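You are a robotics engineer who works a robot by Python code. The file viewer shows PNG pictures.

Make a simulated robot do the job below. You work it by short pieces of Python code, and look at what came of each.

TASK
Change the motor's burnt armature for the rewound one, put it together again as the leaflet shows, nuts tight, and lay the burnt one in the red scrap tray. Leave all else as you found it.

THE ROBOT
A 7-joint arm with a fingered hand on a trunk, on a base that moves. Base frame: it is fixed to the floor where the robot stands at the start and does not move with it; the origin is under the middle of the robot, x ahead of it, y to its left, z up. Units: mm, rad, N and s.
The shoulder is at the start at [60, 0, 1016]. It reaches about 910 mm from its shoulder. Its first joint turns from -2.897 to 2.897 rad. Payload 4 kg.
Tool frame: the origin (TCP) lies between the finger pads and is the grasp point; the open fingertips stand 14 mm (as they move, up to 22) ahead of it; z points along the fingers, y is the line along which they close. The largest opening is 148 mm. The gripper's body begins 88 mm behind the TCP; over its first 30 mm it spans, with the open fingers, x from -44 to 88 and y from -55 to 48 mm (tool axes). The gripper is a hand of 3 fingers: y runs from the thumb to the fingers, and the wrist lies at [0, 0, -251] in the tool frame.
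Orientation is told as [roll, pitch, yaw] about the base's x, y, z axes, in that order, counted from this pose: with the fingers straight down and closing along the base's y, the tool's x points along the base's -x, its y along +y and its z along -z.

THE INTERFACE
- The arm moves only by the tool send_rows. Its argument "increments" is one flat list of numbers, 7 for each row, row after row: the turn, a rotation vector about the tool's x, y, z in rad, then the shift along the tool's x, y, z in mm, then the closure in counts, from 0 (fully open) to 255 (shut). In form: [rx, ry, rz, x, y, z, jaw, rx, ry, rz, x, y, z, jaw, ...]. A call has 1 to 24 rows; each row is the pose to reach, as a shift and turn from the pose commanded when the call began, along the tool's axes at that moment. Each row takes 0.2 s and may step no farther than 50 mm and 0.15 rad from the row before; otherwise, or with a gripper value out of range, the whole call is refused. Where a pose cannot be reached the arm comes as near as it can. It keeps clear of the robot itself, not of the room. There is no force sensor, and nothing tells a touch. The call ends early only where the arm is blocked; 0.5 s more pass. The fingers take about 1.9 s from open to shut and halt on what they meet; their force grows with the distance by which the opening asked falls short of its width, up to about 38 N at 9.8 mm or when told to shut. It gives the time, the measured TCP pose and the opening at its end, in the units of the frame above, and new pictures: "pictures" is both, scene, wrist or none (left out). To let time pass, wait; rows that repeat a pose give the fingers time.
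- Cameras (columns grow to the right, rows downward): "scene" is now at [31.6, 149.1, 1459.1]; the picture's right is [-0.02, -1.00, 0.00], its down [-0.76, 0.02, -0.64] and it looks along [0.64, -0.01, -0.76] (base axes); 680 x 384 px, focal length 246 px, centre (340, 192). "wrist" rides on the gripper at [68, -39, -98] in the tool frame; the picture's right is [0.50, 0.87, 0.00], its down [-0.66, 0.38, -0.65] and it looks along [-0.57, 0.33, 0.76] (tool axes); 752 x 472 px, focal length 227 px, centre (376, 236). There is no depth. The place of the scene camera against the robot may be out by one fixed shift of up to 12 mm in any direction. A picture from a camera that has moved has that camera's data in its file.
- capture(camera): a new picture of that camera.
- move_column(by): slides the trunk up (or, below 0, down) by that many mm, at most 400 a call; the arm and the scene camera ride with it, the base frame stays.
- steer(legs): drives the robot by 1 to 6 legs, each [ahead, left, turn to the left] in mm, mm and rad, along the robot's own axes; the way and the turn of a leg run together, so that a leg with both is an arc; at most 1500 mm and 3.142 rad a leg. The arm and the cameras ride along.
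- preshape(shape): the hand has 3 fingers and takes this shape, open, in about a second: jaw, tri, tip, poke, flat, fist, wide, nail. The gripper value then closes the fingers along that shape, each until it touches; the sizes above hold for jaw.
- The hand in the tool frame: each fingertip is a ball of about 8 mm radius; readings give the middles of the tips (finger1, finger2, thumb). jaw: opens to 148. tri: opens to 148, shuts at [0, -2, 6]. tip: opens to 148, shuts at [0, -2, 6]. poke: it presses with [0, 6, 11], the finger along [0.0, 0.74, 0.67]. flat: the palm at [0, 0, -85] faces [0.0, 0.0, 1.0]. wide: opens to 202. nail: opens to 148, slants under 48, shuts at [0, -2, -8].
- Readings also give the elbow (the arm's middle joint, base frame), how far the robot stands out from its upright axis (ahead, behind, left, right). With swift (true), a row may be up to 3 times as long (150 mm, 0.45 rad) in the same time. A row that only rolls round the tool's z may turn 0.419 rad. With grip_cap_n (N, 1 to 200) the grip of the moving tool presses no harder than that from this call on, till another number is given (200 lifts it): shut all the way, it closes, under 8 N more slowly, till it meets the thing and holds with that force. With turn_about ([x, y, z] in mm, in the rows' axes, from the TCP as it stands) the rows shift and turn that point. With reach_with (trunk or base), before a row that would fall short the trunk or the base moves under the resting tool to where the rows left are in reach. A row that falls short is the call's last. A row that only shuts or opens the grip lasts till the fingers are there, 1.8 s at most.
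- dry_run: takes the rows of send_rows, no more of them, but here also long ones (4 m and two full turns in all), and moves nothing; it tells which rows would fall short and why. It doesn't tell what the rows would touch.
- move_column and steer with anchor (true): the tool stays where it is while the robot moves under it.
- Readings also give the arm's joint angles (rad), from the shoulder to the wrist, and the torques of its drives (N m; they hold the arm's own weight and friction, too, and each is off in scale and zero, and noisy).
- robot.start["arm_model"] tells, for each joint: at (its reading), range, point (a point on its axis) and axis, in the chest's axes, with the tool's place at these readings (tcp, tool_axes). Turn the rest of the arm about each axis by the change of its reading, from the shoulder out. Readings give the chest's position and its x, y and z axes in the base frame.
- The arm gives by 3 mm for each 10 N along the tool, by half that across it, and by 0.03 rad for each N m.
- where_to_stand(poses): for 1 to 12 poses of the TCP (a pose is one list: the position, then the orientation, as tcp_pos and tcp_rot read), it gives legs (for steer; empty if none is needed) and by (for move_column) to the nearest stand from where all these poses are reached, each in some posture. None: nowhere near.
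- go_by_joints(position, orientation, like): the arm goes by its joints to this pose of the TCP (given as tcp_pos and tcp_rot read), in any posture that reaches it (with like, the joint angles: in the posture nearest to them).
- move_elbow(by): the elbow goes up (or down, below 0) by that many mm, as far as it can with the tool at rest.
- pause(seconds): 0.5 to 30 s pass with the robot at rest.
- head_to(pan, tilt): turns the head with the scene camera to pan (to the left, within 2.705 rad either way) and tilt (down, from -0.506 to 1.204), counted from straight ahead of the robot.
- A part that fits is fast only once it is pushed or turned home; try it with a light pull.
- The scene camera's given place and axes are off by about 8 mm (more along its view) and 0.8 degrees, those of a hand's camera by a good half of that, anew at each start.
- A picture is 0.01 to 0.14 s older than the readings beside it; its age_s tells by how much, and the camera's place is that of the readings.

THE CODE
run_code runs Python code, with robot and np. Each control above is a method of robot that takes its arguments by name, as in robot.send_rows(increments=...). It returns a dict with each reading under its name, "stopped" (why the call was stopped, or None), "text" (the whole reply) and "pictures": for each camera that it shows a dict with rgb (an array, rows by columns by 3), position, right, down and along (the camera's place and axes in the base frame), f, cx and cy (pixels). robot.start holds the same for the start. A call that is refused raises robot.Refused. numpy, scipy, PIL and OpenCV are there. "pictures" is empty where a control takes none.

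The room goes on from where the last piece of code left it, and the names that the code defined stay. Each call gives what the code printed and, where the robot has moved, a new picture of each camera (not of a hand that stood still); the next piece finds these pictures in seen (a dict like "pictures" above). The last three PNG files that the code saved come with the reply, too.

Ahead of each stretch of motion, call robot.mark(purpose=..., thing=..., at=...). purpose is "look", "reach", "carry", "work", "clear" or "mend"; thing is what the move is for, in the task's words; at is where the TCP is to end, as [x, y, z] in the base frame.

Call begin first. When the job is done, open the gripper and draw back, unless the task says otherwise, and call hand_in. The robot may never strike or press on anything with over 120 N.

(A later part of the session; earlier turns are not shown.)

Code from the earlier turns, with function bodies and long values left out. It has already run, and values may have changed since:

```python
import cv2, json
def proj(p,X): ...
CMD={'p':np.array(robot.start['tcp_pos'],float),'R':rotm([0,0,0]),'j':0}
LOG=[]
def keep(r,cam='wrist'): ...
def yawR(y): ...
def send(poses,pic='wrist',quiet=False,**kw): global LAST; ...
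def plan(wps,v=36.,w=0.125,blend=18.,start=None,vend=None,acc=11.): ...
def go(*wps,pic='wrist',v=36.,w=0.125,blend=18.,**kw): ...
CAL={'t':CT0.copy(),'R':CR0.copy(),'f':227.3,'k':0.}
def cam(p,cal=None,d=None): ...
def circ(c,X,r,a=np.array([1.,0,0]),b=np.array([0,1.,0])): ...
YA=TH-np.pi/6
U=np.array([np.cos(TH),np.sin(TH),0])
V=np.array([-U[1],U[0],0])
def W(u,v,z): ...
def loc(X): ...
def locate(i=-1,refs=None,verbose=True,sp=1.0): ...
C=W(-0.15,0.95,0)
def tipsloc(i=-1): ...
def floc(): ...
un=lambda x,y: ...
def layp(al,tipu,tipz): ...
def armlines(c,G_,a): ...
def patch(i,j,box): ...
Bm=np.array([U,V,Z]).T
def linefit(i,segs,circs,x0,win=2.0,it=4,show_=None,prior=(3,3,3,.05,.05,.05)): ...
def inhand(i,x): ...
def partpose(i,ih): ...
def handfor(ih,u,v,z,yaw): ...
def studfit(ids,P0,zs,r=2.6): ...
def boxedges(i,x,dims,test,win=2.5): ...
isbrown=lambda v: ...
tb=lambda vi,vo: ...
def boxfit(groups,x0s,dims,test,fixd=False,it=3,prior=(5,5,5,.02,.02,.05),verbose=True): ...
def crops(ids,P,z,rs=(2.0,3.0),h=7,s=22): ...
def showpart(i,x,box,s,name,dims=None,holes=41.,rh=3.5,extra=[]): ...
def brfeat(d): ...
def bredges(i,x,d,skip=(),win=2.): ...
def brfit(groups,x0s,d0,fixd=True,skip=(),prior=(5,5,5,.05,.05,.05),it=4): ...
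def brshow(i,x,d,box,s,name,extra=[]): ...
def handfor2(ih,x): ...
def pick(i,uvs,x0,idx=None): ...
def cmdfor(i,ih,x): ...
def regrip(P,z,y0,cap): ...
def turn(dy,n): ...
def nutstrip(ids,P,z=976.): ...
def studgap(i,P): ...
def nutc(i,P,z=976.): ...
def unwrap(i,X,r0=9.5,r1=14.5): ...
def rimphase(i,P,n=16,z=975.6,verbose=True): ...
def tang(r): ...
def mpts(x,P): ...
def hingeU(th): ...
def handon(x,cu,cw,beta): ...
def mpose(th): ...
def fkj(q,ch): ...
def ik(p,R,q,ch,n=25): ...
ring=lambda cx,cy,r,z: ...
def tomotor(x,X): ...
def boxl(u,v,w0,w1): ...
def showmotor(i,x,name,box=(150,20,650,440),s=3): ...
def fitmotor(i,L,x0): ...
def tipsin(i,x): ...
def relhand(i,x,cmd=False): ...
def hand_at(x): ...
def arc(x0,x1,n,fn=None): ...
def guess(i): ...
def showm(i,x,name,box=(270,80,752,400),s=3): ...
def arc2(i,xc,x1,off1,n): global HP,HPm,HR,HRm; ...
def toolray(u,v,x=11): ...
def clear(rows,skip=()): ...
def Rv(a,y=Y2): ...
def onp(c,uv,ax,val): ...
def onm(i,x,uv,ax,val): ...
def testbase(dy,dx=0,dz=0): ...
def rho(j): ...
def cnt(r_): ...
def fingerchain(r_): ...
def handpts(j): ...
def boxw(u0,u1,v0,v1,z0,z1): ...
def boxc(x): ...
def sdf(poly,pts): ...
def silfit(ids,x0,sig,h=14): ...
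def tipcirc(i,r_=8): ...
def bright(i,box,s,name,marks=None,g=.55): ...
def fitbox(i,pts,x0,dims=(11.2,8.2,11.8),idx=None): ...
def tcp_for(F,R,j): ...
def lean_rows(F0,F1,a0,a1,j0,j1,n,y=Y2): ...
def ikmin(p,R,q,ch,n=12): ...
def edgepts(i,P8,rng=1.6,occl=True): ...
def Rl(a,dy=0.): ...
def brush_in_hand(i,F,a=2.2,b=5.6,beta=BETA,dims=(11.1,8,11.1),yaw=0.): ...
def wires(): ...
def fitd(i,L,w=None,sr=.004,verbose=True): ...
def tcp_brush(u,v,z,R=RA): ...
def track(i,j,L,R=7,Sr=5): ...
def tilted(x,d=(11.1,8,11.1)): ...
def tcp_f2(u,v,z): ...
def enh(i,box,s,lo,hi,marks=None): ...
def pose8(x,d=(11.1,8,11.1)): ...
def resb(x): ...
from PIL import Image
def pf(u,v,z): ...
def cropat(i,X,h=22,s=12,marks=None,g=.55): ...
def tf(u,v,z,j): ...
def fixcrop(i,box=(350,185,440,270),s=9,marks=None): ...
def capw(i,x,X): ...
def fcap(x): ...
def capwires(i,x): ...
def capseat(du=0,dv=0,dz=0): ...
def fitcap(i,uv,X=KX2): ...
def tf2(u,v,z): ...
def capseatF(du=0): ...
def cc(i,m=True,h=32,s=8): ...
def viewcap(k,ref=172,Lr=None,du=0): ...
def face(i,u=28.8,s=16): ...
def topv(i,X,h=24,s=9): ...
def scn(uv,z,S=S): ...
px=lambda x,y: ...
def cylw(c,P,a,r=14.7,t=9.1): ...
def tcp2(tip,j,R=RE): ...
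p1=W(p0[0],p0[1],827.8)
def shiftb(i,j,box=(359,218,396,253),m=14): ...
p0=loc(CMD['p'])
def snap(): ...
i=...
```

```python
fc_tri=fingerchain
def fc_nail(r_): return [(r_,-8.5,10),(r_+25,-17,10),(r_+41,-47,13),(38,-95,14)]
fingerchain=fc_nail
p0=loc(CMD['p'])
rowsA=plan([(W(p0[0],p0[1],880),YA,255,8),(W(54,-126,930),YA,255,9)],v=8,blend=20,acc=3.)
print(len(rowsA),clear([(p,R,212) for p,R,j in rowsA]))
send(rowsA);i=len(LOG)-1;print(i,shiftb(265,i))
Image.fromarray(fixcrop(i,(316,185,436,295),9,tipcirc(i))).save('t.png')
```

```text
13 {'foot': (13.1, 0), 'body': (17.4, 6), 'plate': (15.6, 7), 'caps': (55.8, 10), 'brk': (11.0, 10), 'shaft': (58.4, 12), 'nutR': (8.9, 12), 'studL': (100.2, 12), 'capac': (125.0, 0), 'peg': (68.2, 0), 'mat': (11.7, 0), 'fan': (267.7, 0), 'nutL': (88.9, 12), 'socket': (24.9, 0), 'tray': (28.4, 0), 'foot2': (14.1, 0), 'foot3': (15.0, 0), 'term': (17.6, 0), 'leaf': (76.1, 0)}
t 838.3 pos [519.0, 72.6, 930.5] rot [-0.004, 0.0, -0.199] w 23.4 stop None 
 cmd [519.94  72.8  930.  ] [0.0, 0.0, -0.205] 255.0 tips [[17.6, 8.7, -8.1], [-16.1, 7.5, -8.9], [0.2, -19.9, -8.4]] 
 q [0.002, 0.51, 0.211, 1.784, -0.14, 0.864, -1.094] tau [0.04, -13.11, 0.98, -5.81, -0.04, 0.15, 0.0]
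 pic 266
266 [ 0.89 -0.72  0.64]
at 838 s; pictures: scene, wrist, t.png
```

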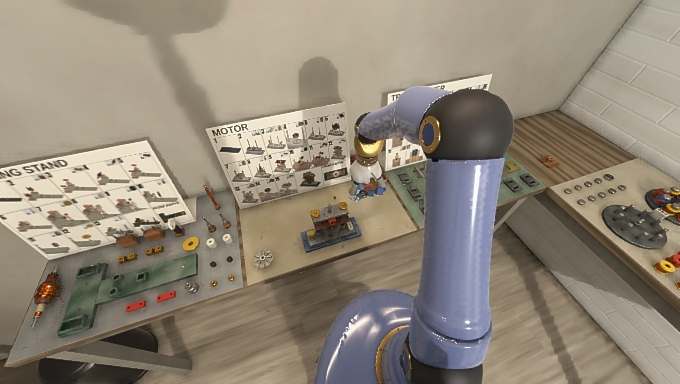

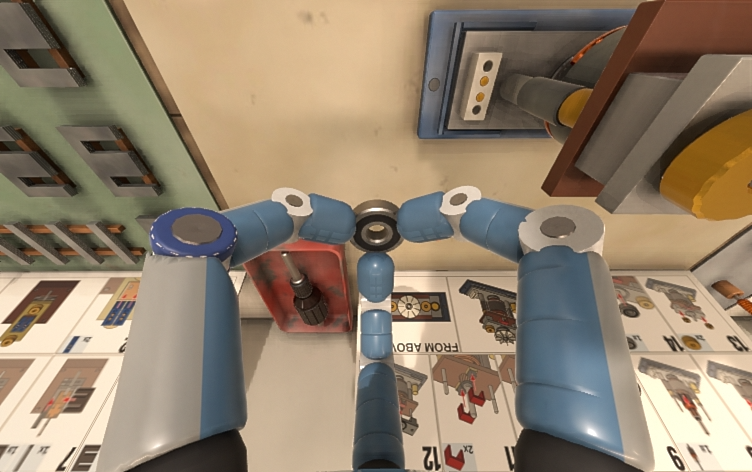

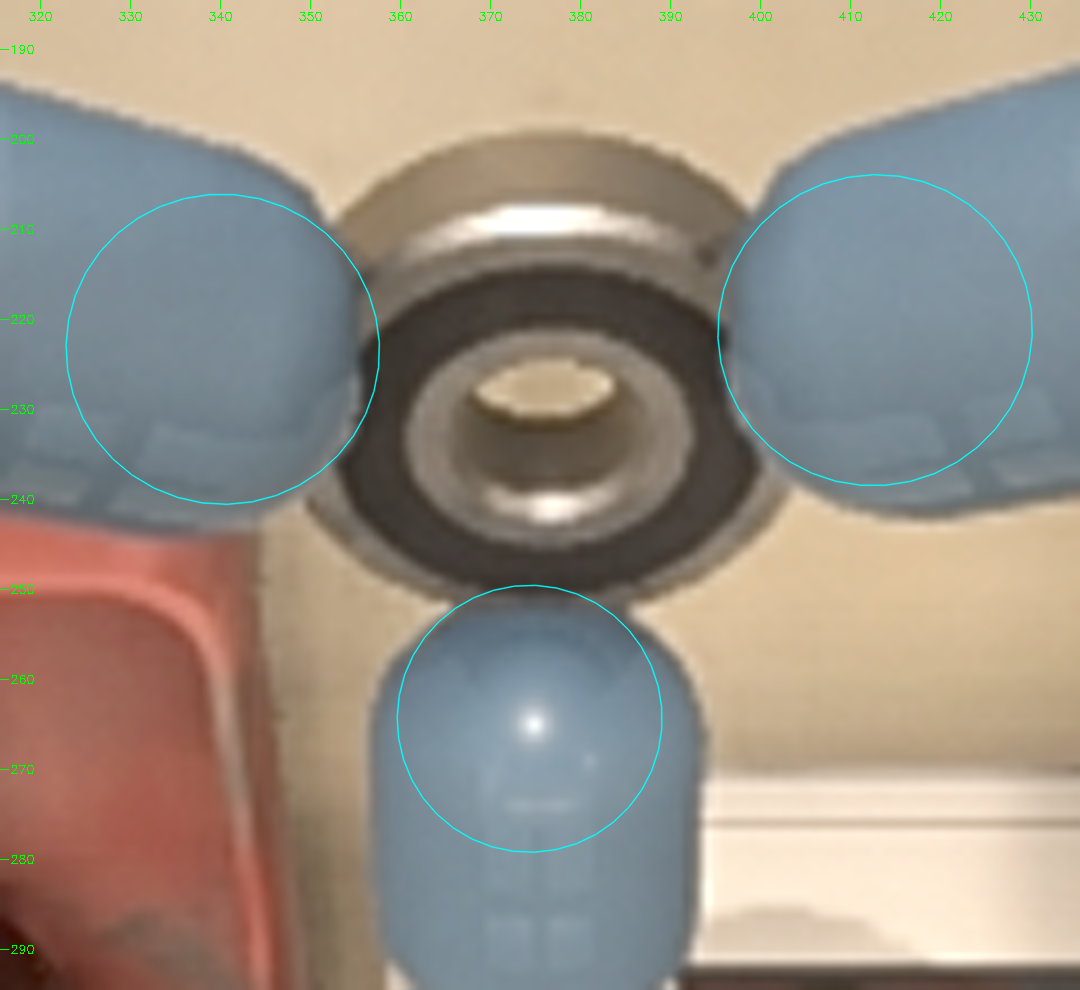

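```python
locate(254);c=cam(LOG[254])
mk=[circ(c,W(0.4,0.2,z),r) for z,r in((965.2,15),(965.2,18),(995.5,4.4),(965,4.4))]+[circ(c,W(0.4,0.2+s*41,976),12.4) for s in(-1,1)]
Image.fromarray(fixcrop(254,(290,140,465,215),9,mk)).save('a.png')
def intool(i,uv,z):
    d=CAL['R']@np.array([(uv[0]-375.5)/CAL['f'],(uv[1]-235.5)/CAL['f'],1.]);return CAL['t']+d*(z-CAL['t'][2])/d[2]
for z in(-5,-4,-3): 
    X=intool(266,(376.6,232.9),z);print(z,X,'in motor axes',Bm.T@(yawR(YA)@X), 'r of black ring',np.linalg.norm(intool(266,(360.6,232.9),z)-intool(266,(392.6,232.9),z))/2)
print('on mat',np.linalg.norm(onp(cam(LOG[261]),(361.4,236.5),2,834.4)-onp(cam(LOG[261]),(393.9,236.5),2,834.4))/2)
```

```text
pic 254 n 1021 err 0.15 TCP loc [  -0.39    0.44 1017.59] minus cmd [-1.39 -0.36 -0.41] rpy [0.0033, -0.0016, -0.2009]
-5 [ 0.97 -0.88 -5.  ] in motor axes [-1.28 -0.27  5.  ] r of black ring 8.028604518134777
-4 [ 0.24 -0.45 -4.  ] in motor axes [-0.43 -0.27  4.  ] r of black ring 8.120877924764942
-3 [-0.49 -0.02 -3.  ] in motor axes [ 0.41 -0.26  3.  ] r of black ring 8.213151331395112
on mat 8.158551248777353
at 838 s; pictures: t.png, a.png
```

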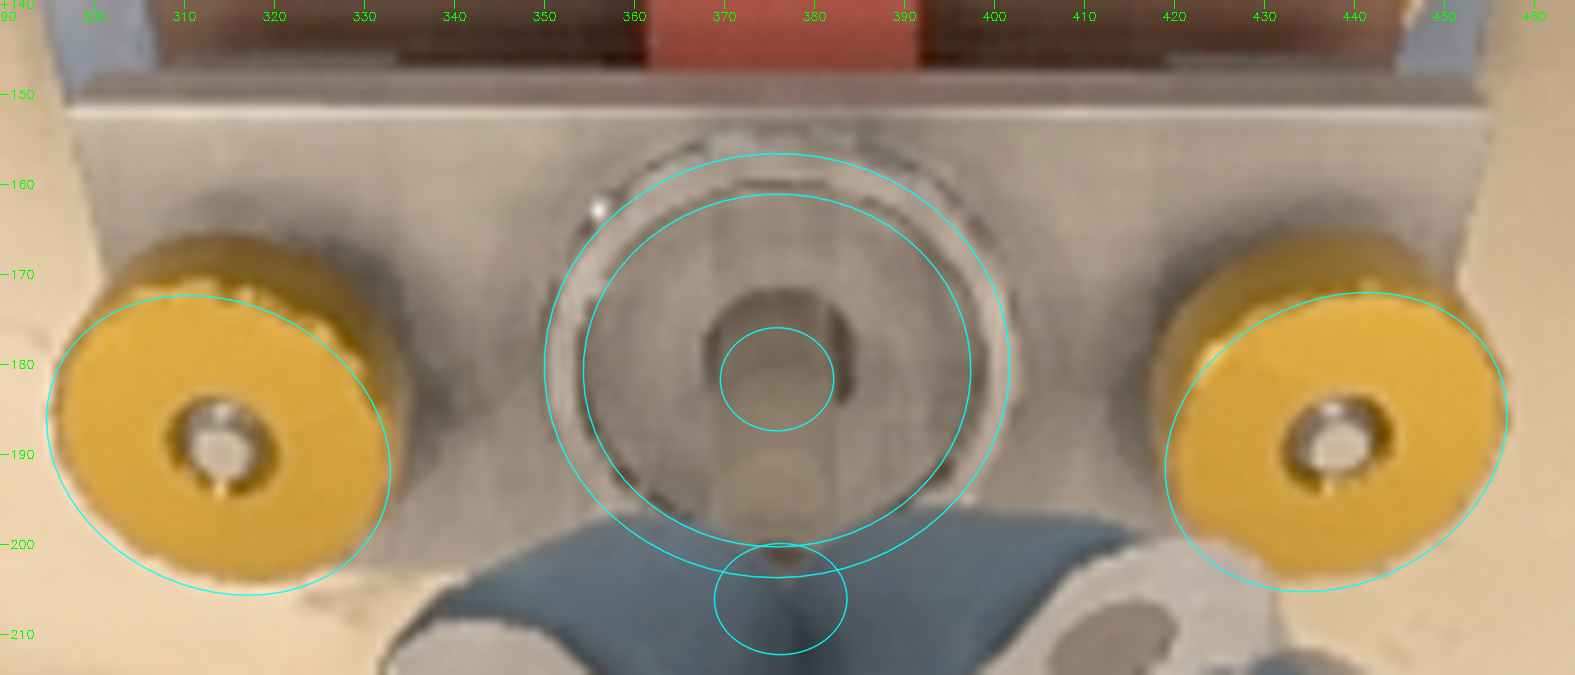

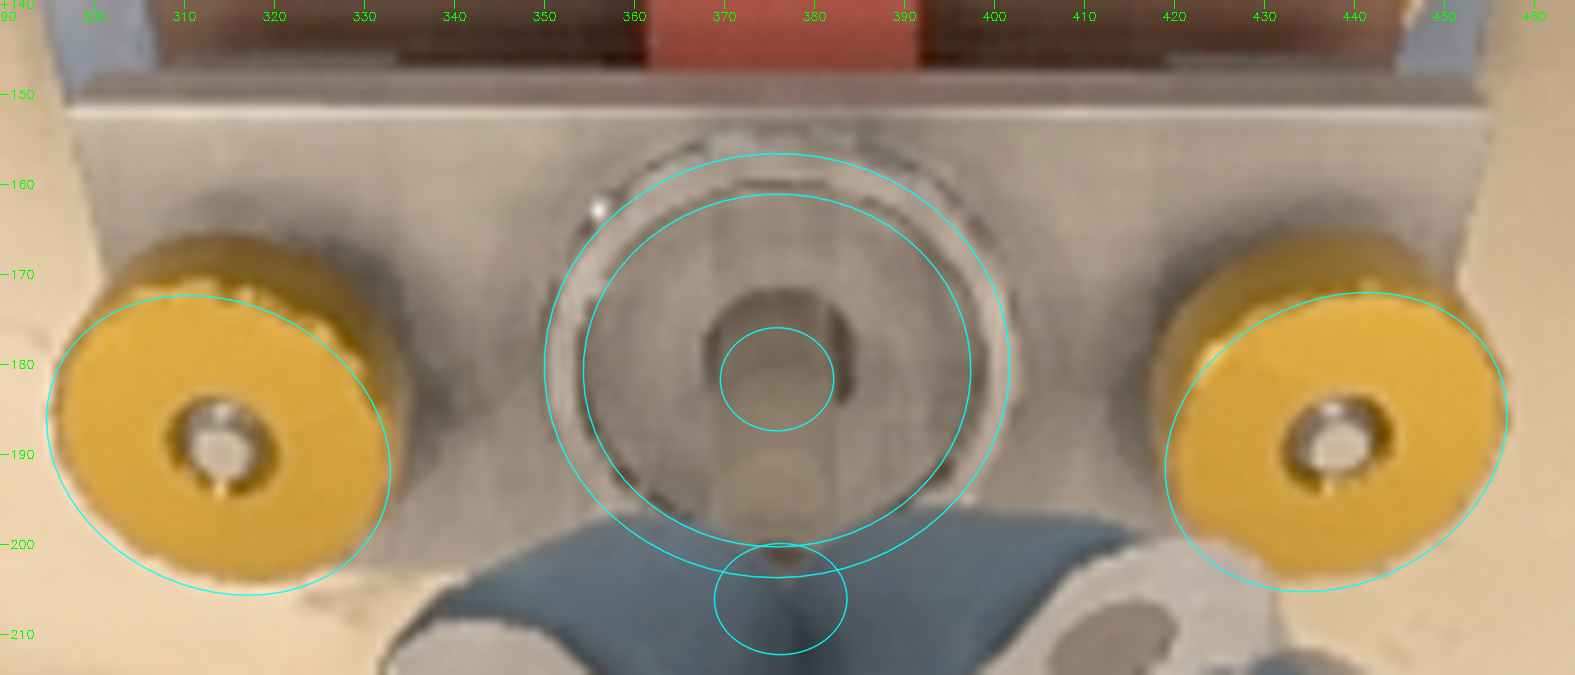

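```python
rowsB=plan([(W(47,-112,985),YA,255,14),(W(27,-66,1007),YA,255,14),(W(1.3,0.6,1005),YA,255,14)],v=14,blend=22,acc=4.)
print(len(rowsB),clear([(p,R,212) for p,R,j in rowsB]))
send(rowsB);i=len(LOG)-1;print(i,shiftb(266,i));locate(i)
c=cam(LOG[i]);mk=[circ(c,W(-.2,0,z),r) for z,r in((995.5,4.4),(980,4.4),(965,4.4))]
Image.fromarray(fixcrop(i,(326,160,426,275),9,mk)).save('t.png')
```

```text
16 {'foot': (100.2, 0), 'body': (32.0, 0), 'plate': (27.2, 0), 'caps': (51.5, 15), 'brk': (14.3, 0), 'shaft': (8.6, 13), 'nutR': (8.2, 0), 'studL': (32.5, 15), 'capac': (128.3, 15), 'peg': (121.2, 0), 'mat': (106.0, 0), 'fan': (224.9, 15), 'nutL': (27.9, 15), 'socket': (102.9, 0), 'tray': (98.8, 0), 'foot2': (96.9, 0), 'foot3': (92.1, 0), 'term': (83.5, 0), 'leaf': (99.6, 0)}
t 841.8 pos [430.7, 176.7, 1003.5] rot [-0.004, 0.0, -0.199] w 23.4 stop None 
 cmd [ 430.19  176.49 1005.  ] [0.0, 0.0, -0.205] 255.0 tips [[17.6, 8.7, -8.1], [-16.1, 7.5, -8.9], [0.2, -19.9, -8.4]] 
 q [-0.183, 0.264, 0.314, 1.904, -0.101, 0.99, -0.827] tau [-0.07, -10.31, 0.68, -6.36, -0.02, 0.06, -0.03]
 pic 267
267 [0.03 0.14 0.88]
 pic 267 n 1672 err 0.13 TCP loc [   1.3     0.51 1003.58] minus cmd [ 0.   -0.09 -1.42] rpy [-0.0047, -0.0006, -0.2004]
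at 842 s; pictures: scene, wrist, t.png
```

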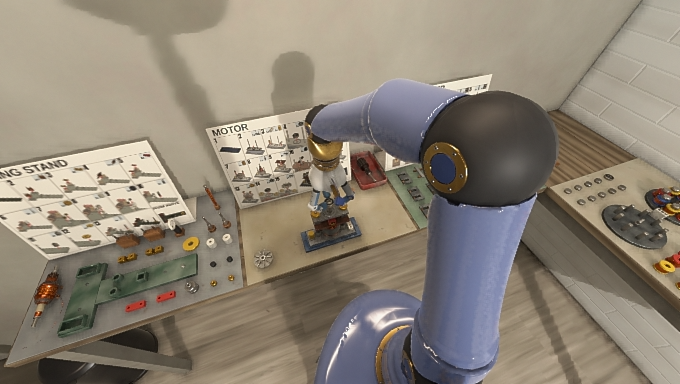

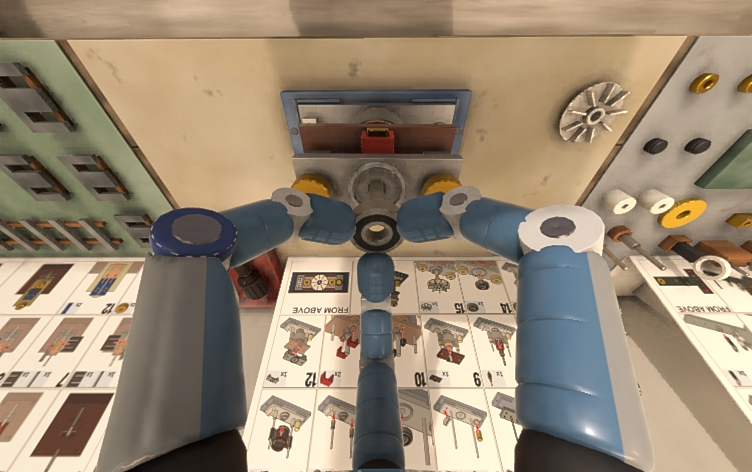

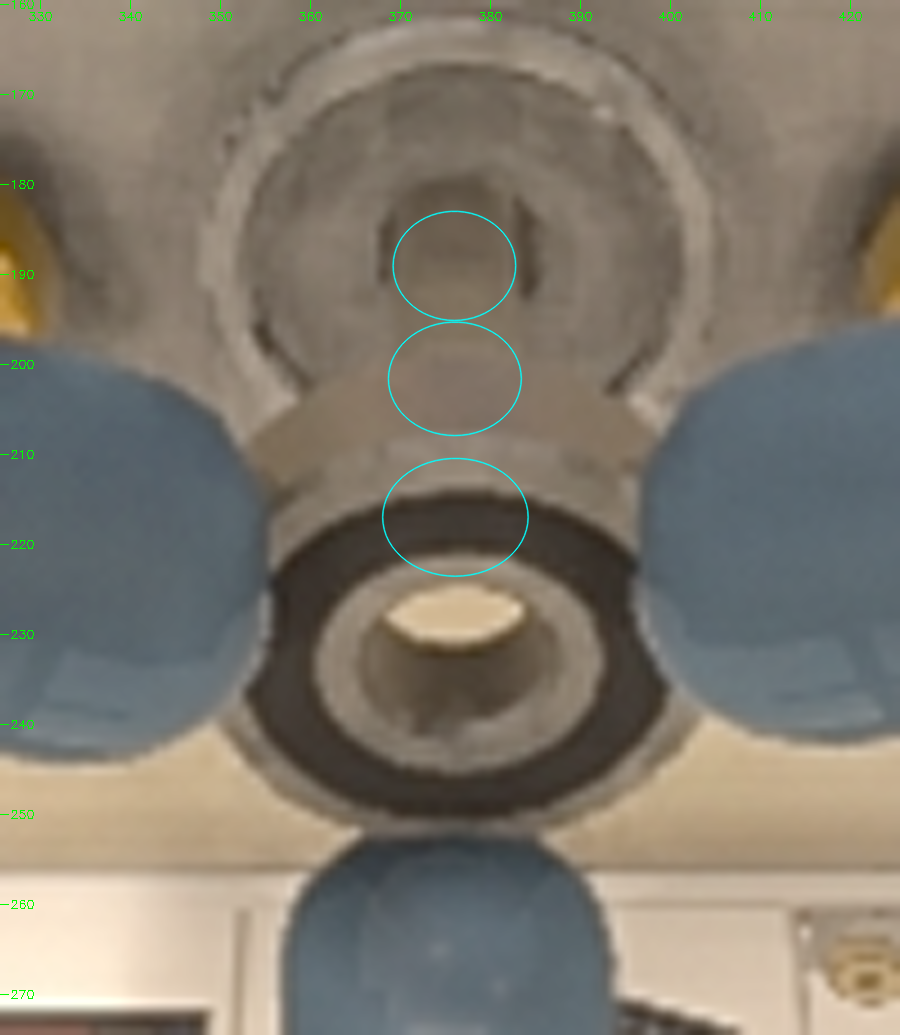

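```python
go((W(0.2,0.4,1000.6),YA,255,3),v=3);i=len(LOG)-1;print(i,shiftb(266,i));locate(i);print(floc())
c=cam(LOG[i]);mk=[circ(c,W(-.2,0,z),r) for z,r in((995.5,4.4),(965,4.4))]
Image.fromarray(fixcrop(i,(336,175,416,260),12,mk)).save('t.png')
```

```text
t 842.5 pos [428.3, 175.6, 1000.1] rot [-0.004, 0.0, -0.199] w 23.4 stop None 
 cmd [ 429.21  175.95 1000.6 ] [0.0, 0.0, -0.205] 255.0 tips [[17.6, 8.7, -8.1], [-16.1, 7.5, -8.9], [0.2, -19.9, -8.4]] 
 q [-0.183, 0.265, 0.314, 1.918, -0.101, 0.976, -0.826] tau [-0.3, -10.15, 0.94, -6.05, -0.07, 0.1, 0.02]
 pic 268
268 [ 0.05 -0.07  0.71]
 pic 268 n 1681 err 0.13 TCP loc [ -0.59   0.5  999.52] minus cmd [-0.79  0.1  -1.08] rpy [-0.0036, -0.0004, -0.2007]
[ 0.3 -0.2 -0.3]
at 843 s; pictures: scene, wrist, t.png
```

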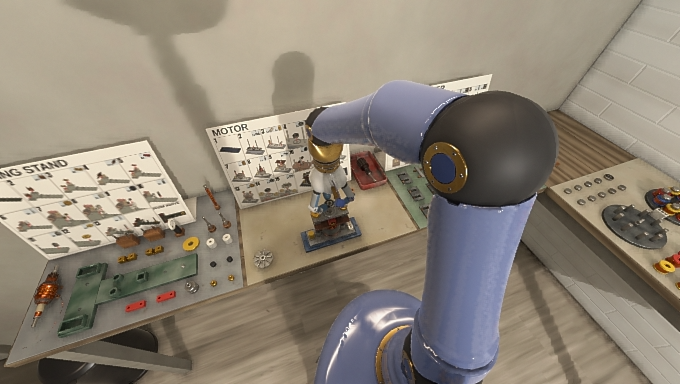

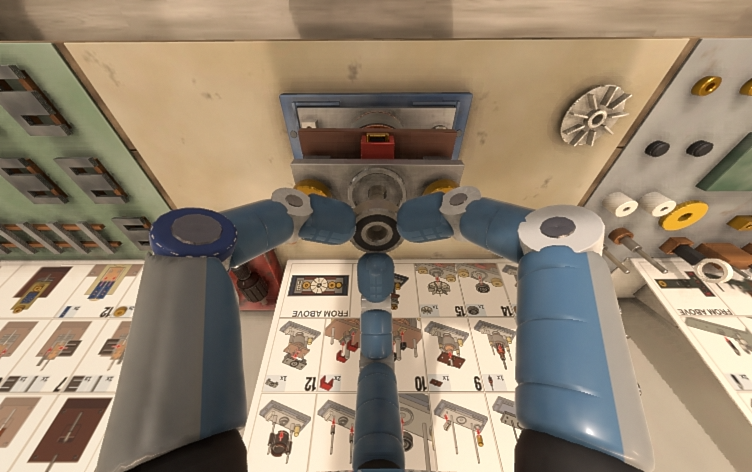

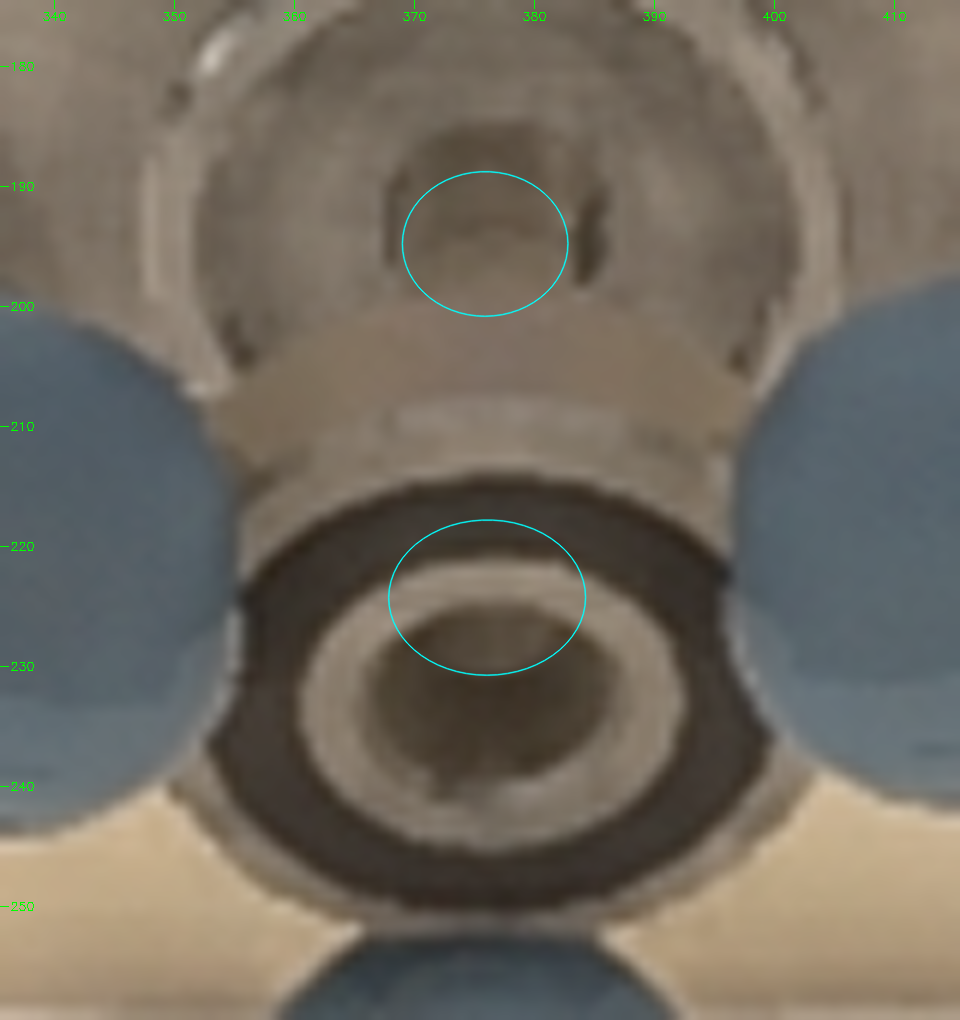

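```python
go((W(0.8,0.3,999.5),YA,255,2),(W(0.8,0.3,993),YA,255,2.5),v=2.5,blend=.5);i=len(LOG)-1;print(i,shiftb(266,i));locate(i);print(floc())
c=cam(LOG[i]);mk=[circ(c,W(-.2,0,z),r) for z,r in((995.5,4.4),(965,4.4))]
Image.fromarray(fixcrop(i,(336,175,416,260),12,mk)).save('t.png')
```

```text
t 843.8 pos [429.0, 177.8, 991.5] rot [-0.004, 0.002, -0.199] w 24.8 stop None 
 cmd [429.81 176.04 993.  ] [0.0, 0.0, -0.205] 255.0 tips [[17.0, 8.6, -9.9], [-16.4, 9.9, -8.1], [-0.1, -21.0, -8.1]] 
 q [-0.185, 0.278, 0.312, 1.927, -0.106, 0.955, -0.822] tau [-0.23, -10.24, 0.63, -5.79, -0.09, 0.06, 0.04]
 pic 269
269 [-2.28  4.5   0.36]
 pic 269 n 1585 err 0.15 TCP loc [ -0.38   0.57 992.12] minus cmd [-1.18  0.27 -0.88] rpy [-0.0039, 0.0004, -0.2009]
[0.2 0.2 0.1]
at 844 s; pictures: scene, wrist, t.png
```

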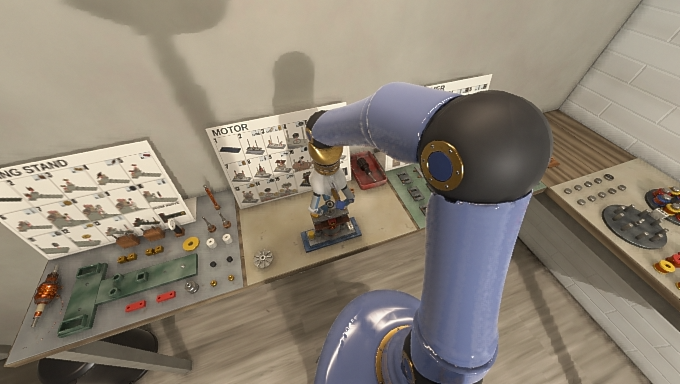

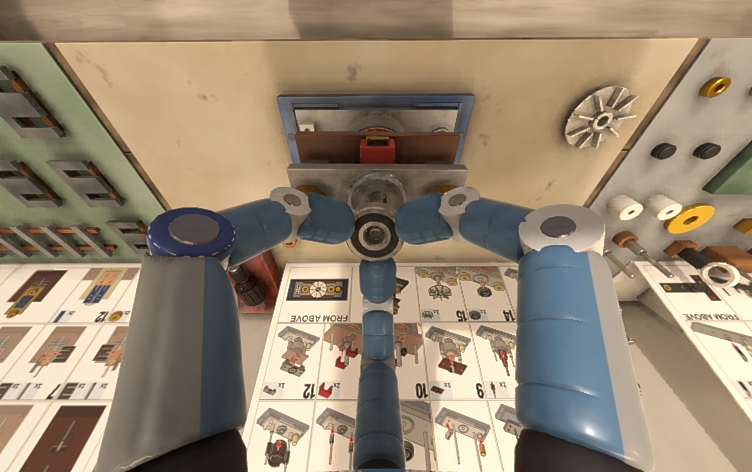

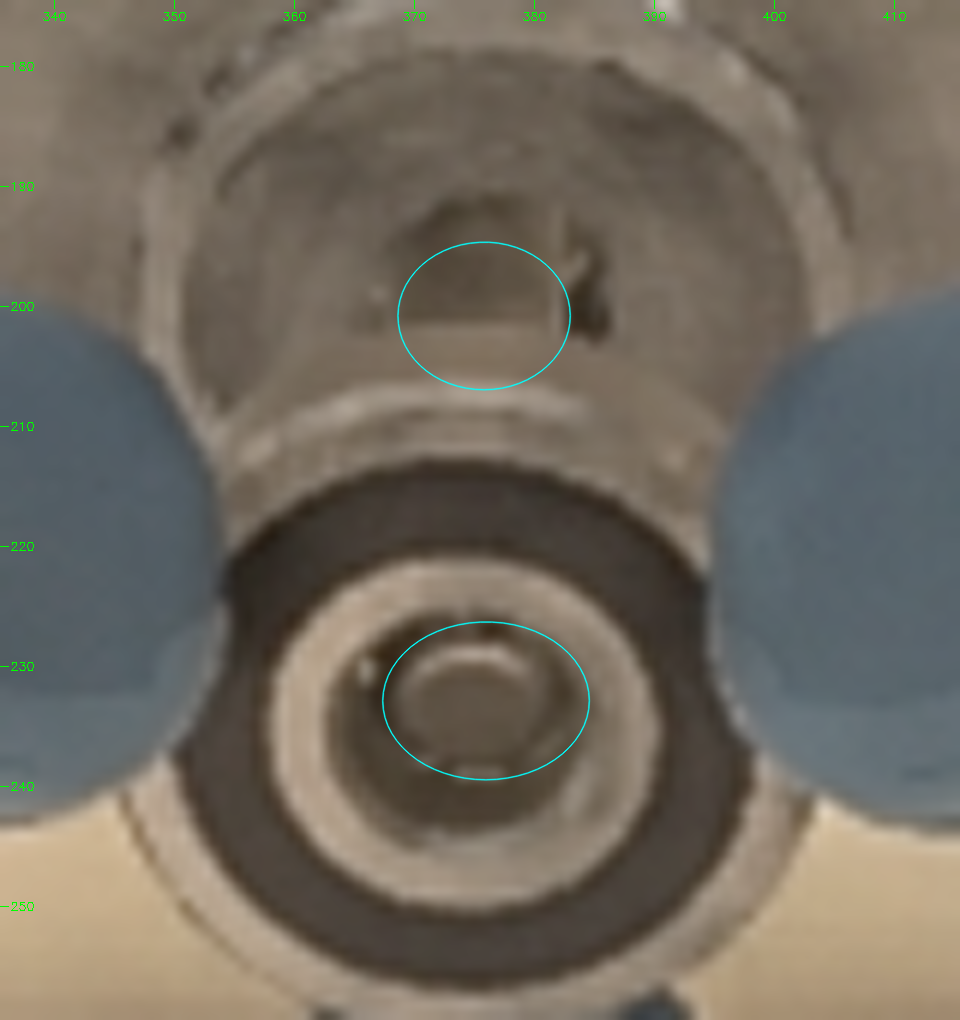

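```python
go((W(1.1,0.9,985),YA,255,2.5),v=2.5);i=len(LOG)-1;locate(i);print(floc())
c=cam(LOG[i]);mk=[circ(c,W(-.2,0,z),r) for z,r in((995.5,4.4),)]+[circ(c,W(-.6,.4,965.2),r) for r in(15.3,18)]
Image.fromarray(fixcrop(i,(331,170,421,270),10,mk)).save('t.png')
```

```text
t 845.1 pos [429.2, 176.4, 986.4] rot [-0.004, 0.002, -0.199] w 24.2 stop None 
 cmd [429.91 176.71 985.  ] [0.0, 0.0, -0.205] 255.0 tips [[17.0, 8.6, -9.9], [-15.8, 9.3, -8.1], [-0.1, -21.0, -8.1]] 
 q [-0.188, 0.291, 0.311, 1.932, -0.112, 0.939, -0.815] tau [0.1, -9.55, 0.58, -5.32, -0.08, -0.07, -0.02]
 pic 270
 pic 270 n 1558 err 0.15 TCP loc [  0.81   1.02 985.18] minus cmd [-0.29  0.12  0.18] rpy [-0.0046, 0.0009, -0.2013]
[-0.4  0.1  2.3]
at 845 s; pictures: scene, wrist, t.png
```

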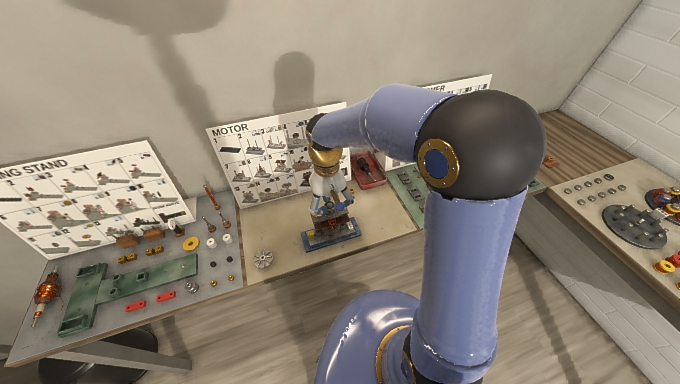

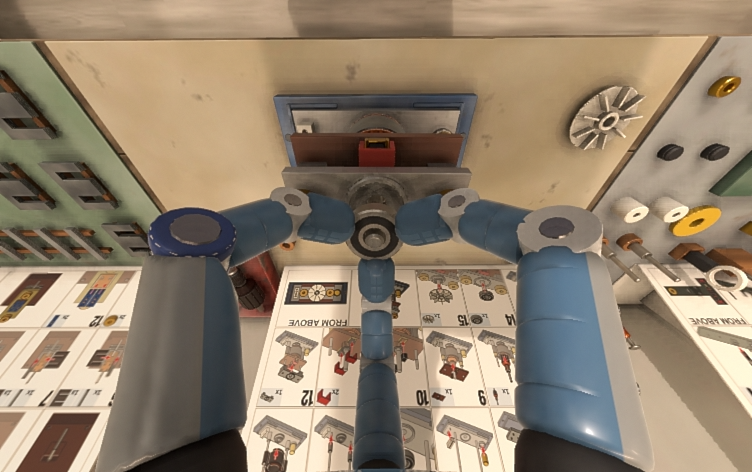

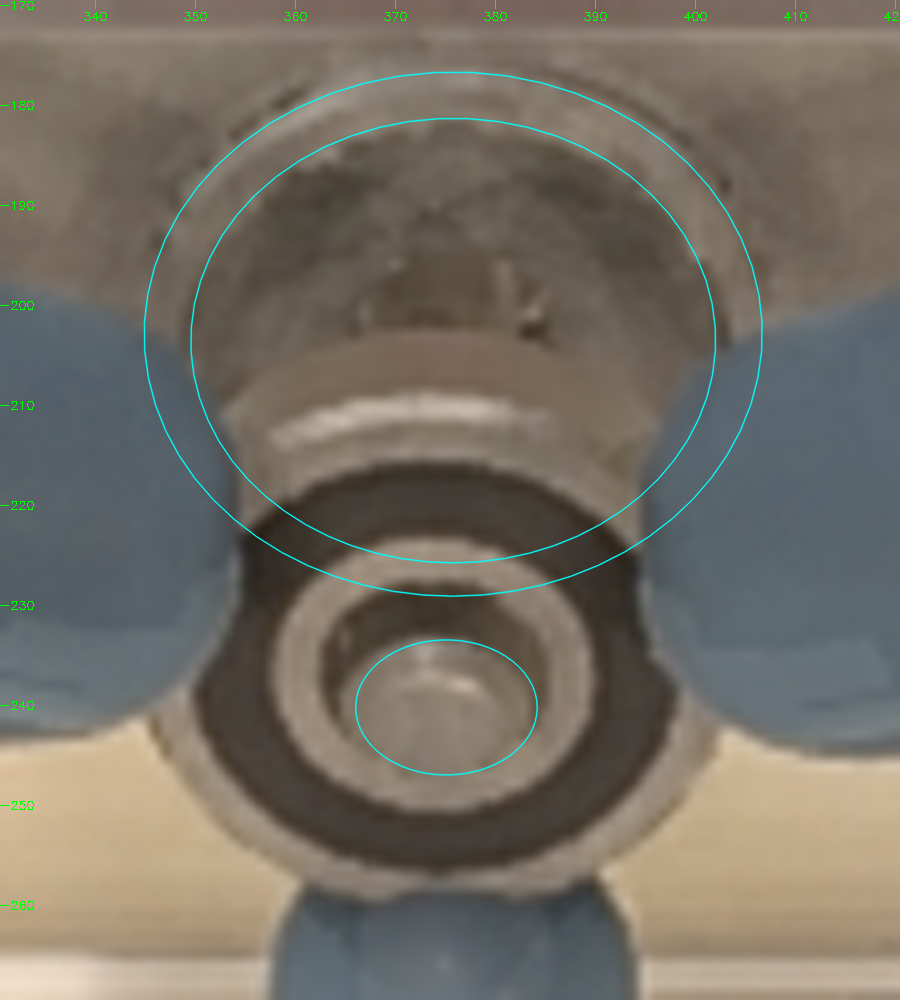

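```python
send([(W(0.8,0.7,984),CMD['R'],206),(W(0.8,0.7,981),CMD['R'],205),(W(0.8,0.7,978),CMD['R'],204),(W(0.8,0.7,977),CMD['R'],204)]);i=len(LOG)-1;locate(i);print(floc())
c=cam(LOG[i]);mk=[circ(c,W(-.2,0,z),r) for z,r in((995.5,4.4),)]+[circ(c,W(-.6,.4,965.2),r) for r in(18,)]+[circ(c,W(-.6,.4,971.8),14.7)]
Image.fromarray(fixcrop(i,(331,170,421,270),10,mk)).save('t.png')
```

```text
t 846.0 pos [428.9, 176.6, 976.3] rot [-0.004, 0.0, -0.199] w 28.0 stop None 
 cmd [429.69 176.42 977.  ] [0.0, 0.0, -0.205] 204 tips [[20.0, 10.2, -8.0], [-20.1, 11.1, -6.9], [0.0, -23.7, -7.7]] 
 q [-0.19, 0.304, 0.309, 1.946, -0.119, 0.913, -0.812] tau [0.18, -10.76, 0.69, -5.7, 0.0, 0.02, -0.03]
 pic 271
 pic 271 n 1513 err 0.17 TCP loc [  0.61   0.53 976.68] minus cmd [-0.19 -0.17 -0.32] rpy [-0.0043, 0.0002, -0.2004]
[ 0.1  0.1 -0.4]
at 846 s; pictures: scene, wrist, t.png
```

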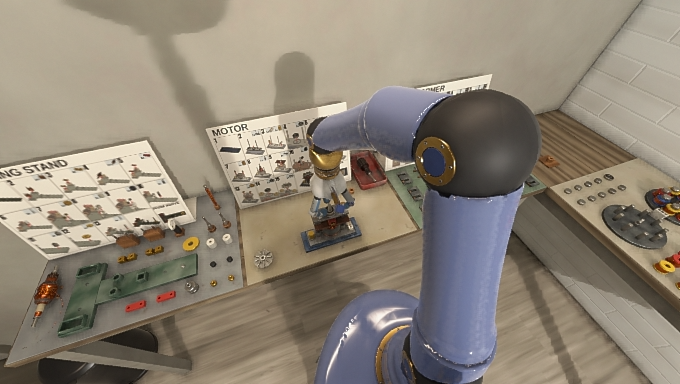

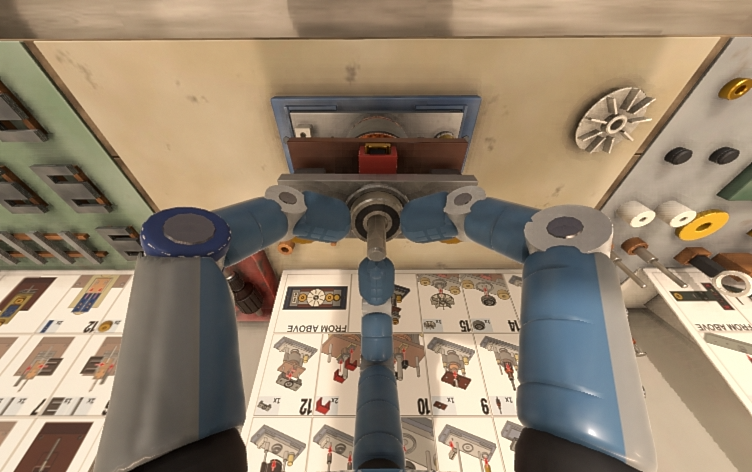

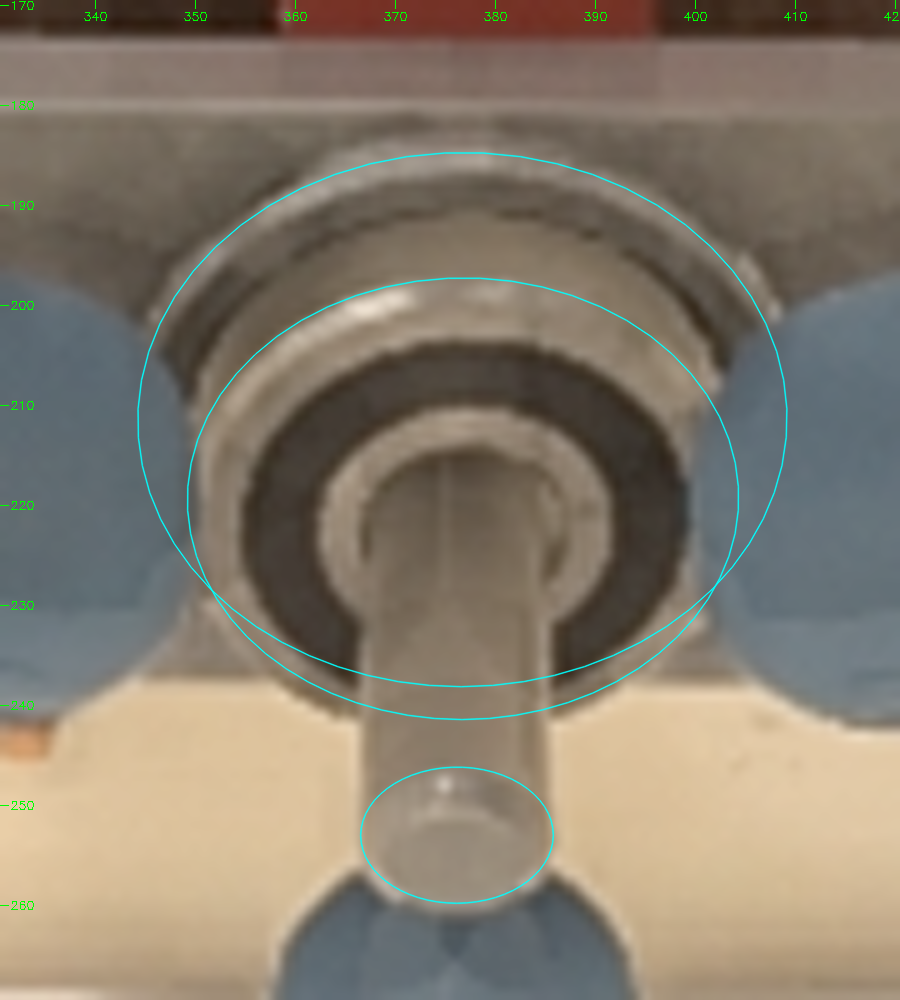

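```python
robot.mark(purpose='work',thing='bearing: press it home',at=W(0,0.4,973).tolist())
send([(W(0.4,0.6,977.5),CMD['R'],227),(W(0.4,0.6,975.5),CMD['R'],227),(W(0.4,0.6,973),CMD['R'],227),(W(0.4,0.6,971),CMD['R'],227),(W(0.4,0.6,969.6),CMD['R'],227)],grip_cap_n=20);i=len(LOG)-1;locate(i);print(floc(),tipsloc(i))
c=cam(LOG[i]);mk=[circ(c,W(-.2,0,z),r) for z,r in((995.5,4.4),)]+[circ(c,W(-.6,.4,965.2),r) for r in(18,)]+[circ(c,W(-.6,.4,971.8),14.7)]
Image.fromarray(fixcrop(i,(331,170,421,270),10,mk)).save('t.png')
```

```text
t 847.9 pos [428.8, 175.7, 968.6] rot [-0.004, 0.0, -0.197] w 15.9 stop None 
 cmd [429.34 176.2  969.6 ] [0.0, 0.0, -0.205] 227 tips [[13.8, 8.1, -7.9], [-14.5, 8.4, -8.1], [0.3, -16.7, -8.3]] 
 q [-0.192, 0.314, 0.307, 1.958, -0.124, 0.89, -0.808] tau [0.03, -10.75, 0.84, -5.65, -0.01, 0.0, 0.01]
 pic 272
 pic 272 n 1358 err 0.19 TCP loc [ -0.45   0.16 968.91] minus cmd [-0.85 -0.44 -0.69] rpy [-0.0047, 0.0005, -0.2002]
[-0.  -0.1 -0.3] [[ -8.39  14.07 976.78]
 [ 16.33   0.29 976.97]
 [ -8.98 -14.15 977.29]]
at 848 s; pictures: scene, wrist, t.png
```

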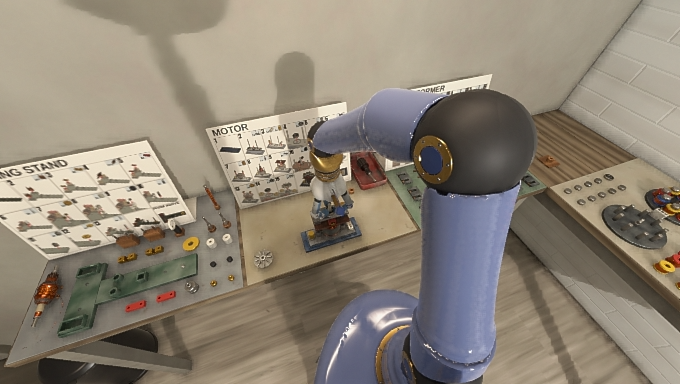

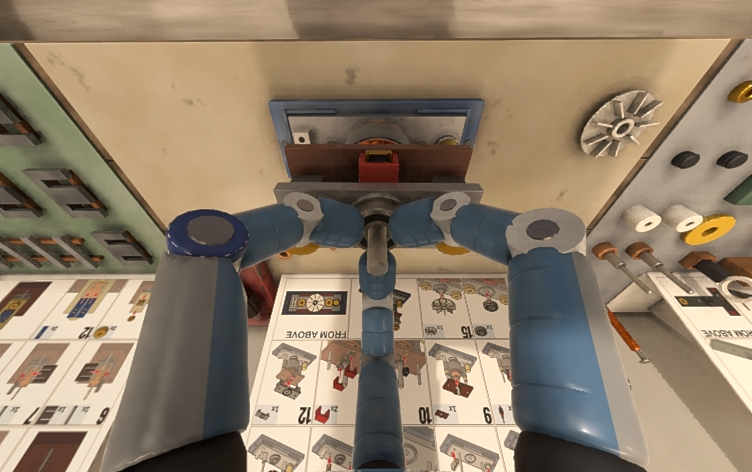

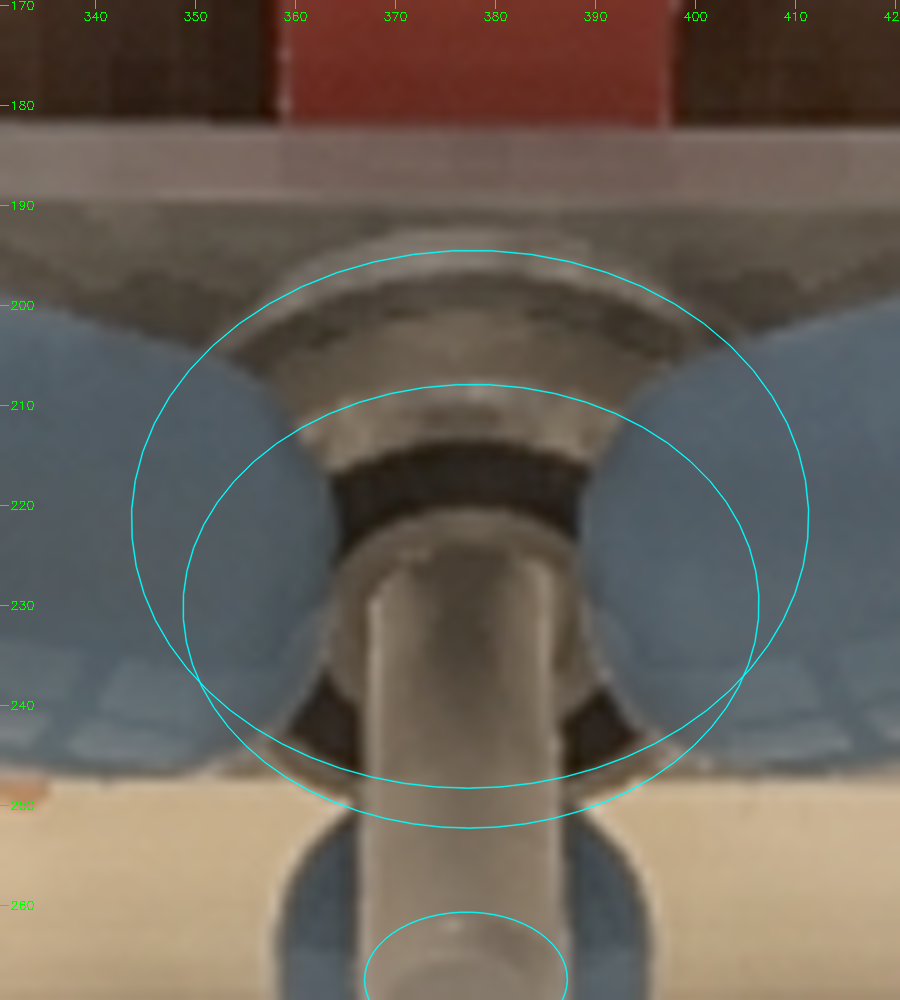

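```python
send([(W(0.4,0.8,969.6),CMD['R'],234),(W(0.4,0.8,968),CMD['R'],234),(W(0.4,0.8,966),CMD['R'],234),(W(0.4,0.8,964.6),CMD['R'],234)]);i=len(LOG)-1;locate(i);print(floc(),tipsloc(i))
c=cam(LOG[i]);mk=[circ(c,W(-.2,0,z),r) for z,r in((995.5,4.4),)]+[circ(c,W(-.6,.4,965.2),r) for r in(18,)]+[circ(c,W(-.6,.4,971.8),14.7)]
Image.fromarray(fixcrop(i,(331,170,421,270),10,mk)).save('t.png')
```

```text
t 849.2 pos [430.1, 175.7, 967.1] rot [-0.002, -0.001, -0.199] w 12.8 stop None 
 cmd [429.28 176.39 964.6 ] [0.0, 0.0, -0.205] 234 tips [[11.3, 5.4, -9.1], [-10.6, 6.3, -8.2], [0.6, -13.1, -8.6]] 
 q [-0.192, 0.319, 0.305, 1.957, -0.126, 0.883, -0.806] tau [0.06, -7.38, 0.63, -3.8, -0.02, -0.05, -0.01]
 pic 273
 pic 273 n 1321 err 0.2 TCP loc [  0.75  -0.02 967.14] minus cmd [ 0.35 -0.82  2.54] rpy [-0.0033, -0.002, -0.2003]
[-0.4 -0.2  7.9] [[ -6.38  10.31 976.2 ]
 [ 13.08   0.22 975.34]
 [ -6.27 -11.06 975.78]]
at 849 s; pictures: scene, wrist, t.png
```

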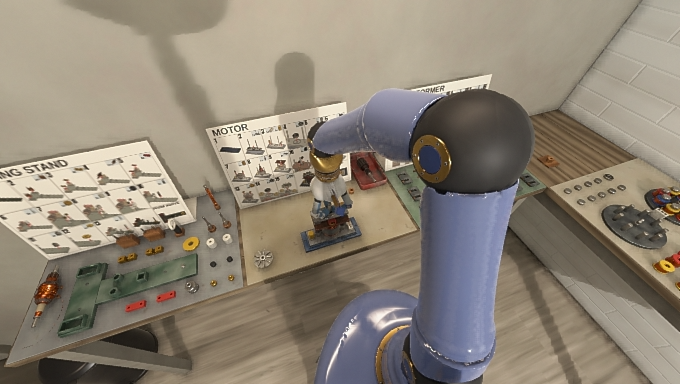

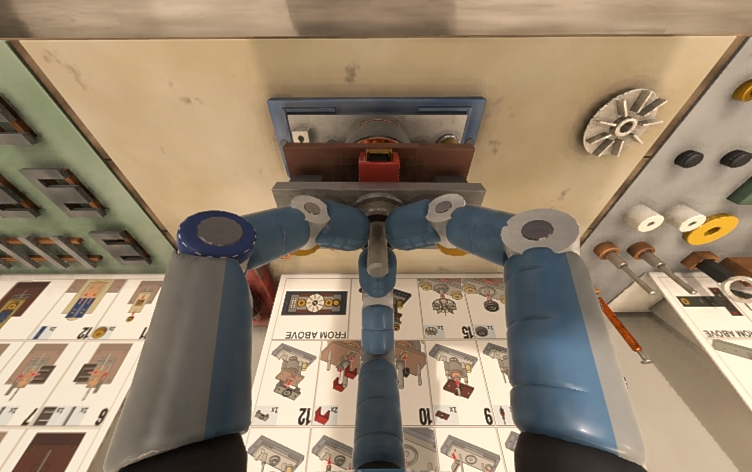

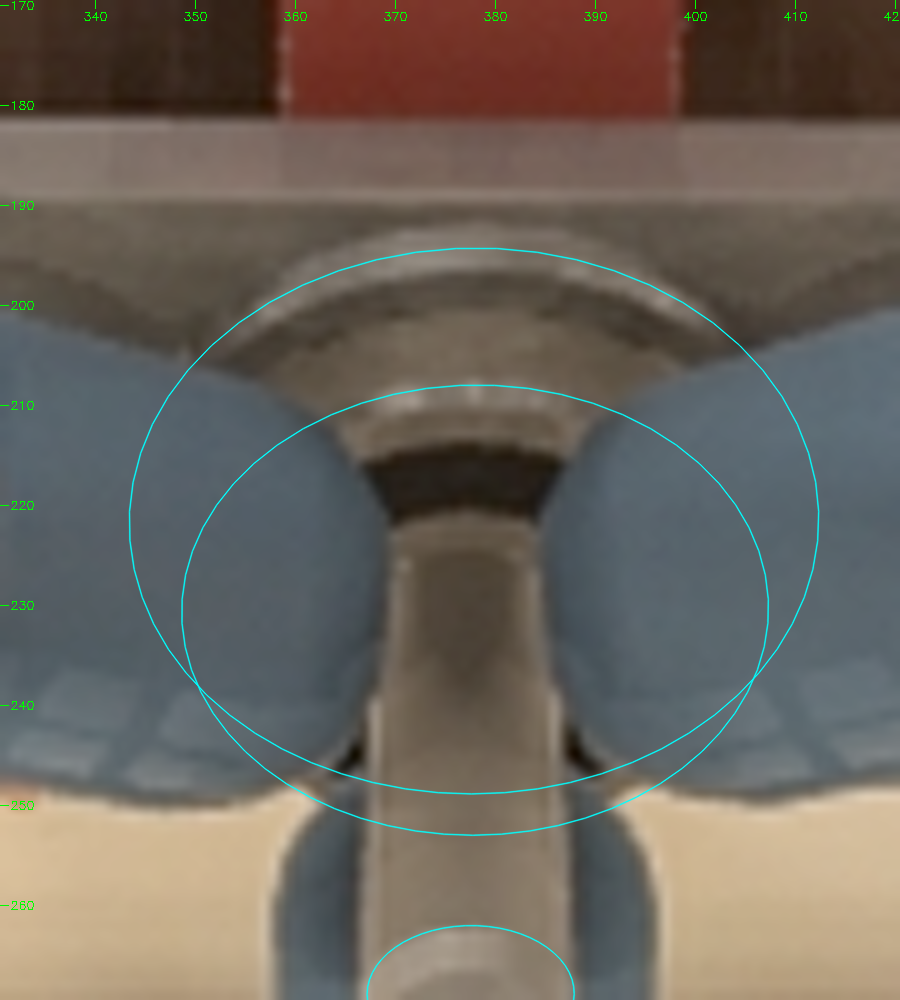

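```python
def prof(i,z,us=np.arange(-24,0,.1),v0=0.3):
    c=cam(LOG[i]);G_=cv2.cvtColor(LOG[i]['rgb'],cv2.COLOR_RGB2GRAY).astype(np.float32)
    out=0
    for dv in(-1,0,1):
        m=proj(c,np.array([W(u,v0+dv,z) for u in us])).astype(np.float32);out=out+cv2.remap(G_,m[None,:,0],m[None,:,1],cv2.INTER_CUBIC)[0]/3
    return us,out
def rectv(i,z,h=26,s=9):
    c=cam(LOG[i]);a=np.arange(-h,h,1/s);uu,vv=np.meshgrid(a,a,indexing='ij')
    X=C+uu[...,None]*U+vv[...,None]*V+np.array([0,0,z-C[2]]);m=proj(c,X).astype(np.float32)
    I=cv2.remap((255*(LOG[i]['rgb']/255.)**.7).astype(np.uint8),m[...,0],m[...,1],cv2.INTER_CUBIC)
    for k in range(-20,25,5): cv2.line(I,(0,int((k+h)*s)),(14,int((k+h)*s)),(0,255,0),1);cv2.putText(I,str(k),(16,int((k+h)*s)+4),0,.4,(0,255,0),1)
    cv2.putText(I,'%d z%.0f'%(i,z),(330,20),0,.6,(0,255,0),2);return I
for i in(14,15): locate(i)
Image.fromarray(np.vstack([np.hstack([rectv(i,z) for i in(14,15,271,273)]) for z in(962.7,971.)])).save('a.png')
```

```text
pic 14 n 1718 err 0.12 TCP loc [  1.73  -0.75 996.26] minus cmd [ 1.08 -0.    0.26] rpy [-0.0002, 0.0003, -0.2043]
 pic 15 n 1445 err 0.2 TCP loc [ -2.26  -1.1  963.25] minus cmd [ 0.59 -0.15 -0.75] rpy [-0.0006, 0.0008, -0.2043]
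at 849 s; pictures: a.png
```

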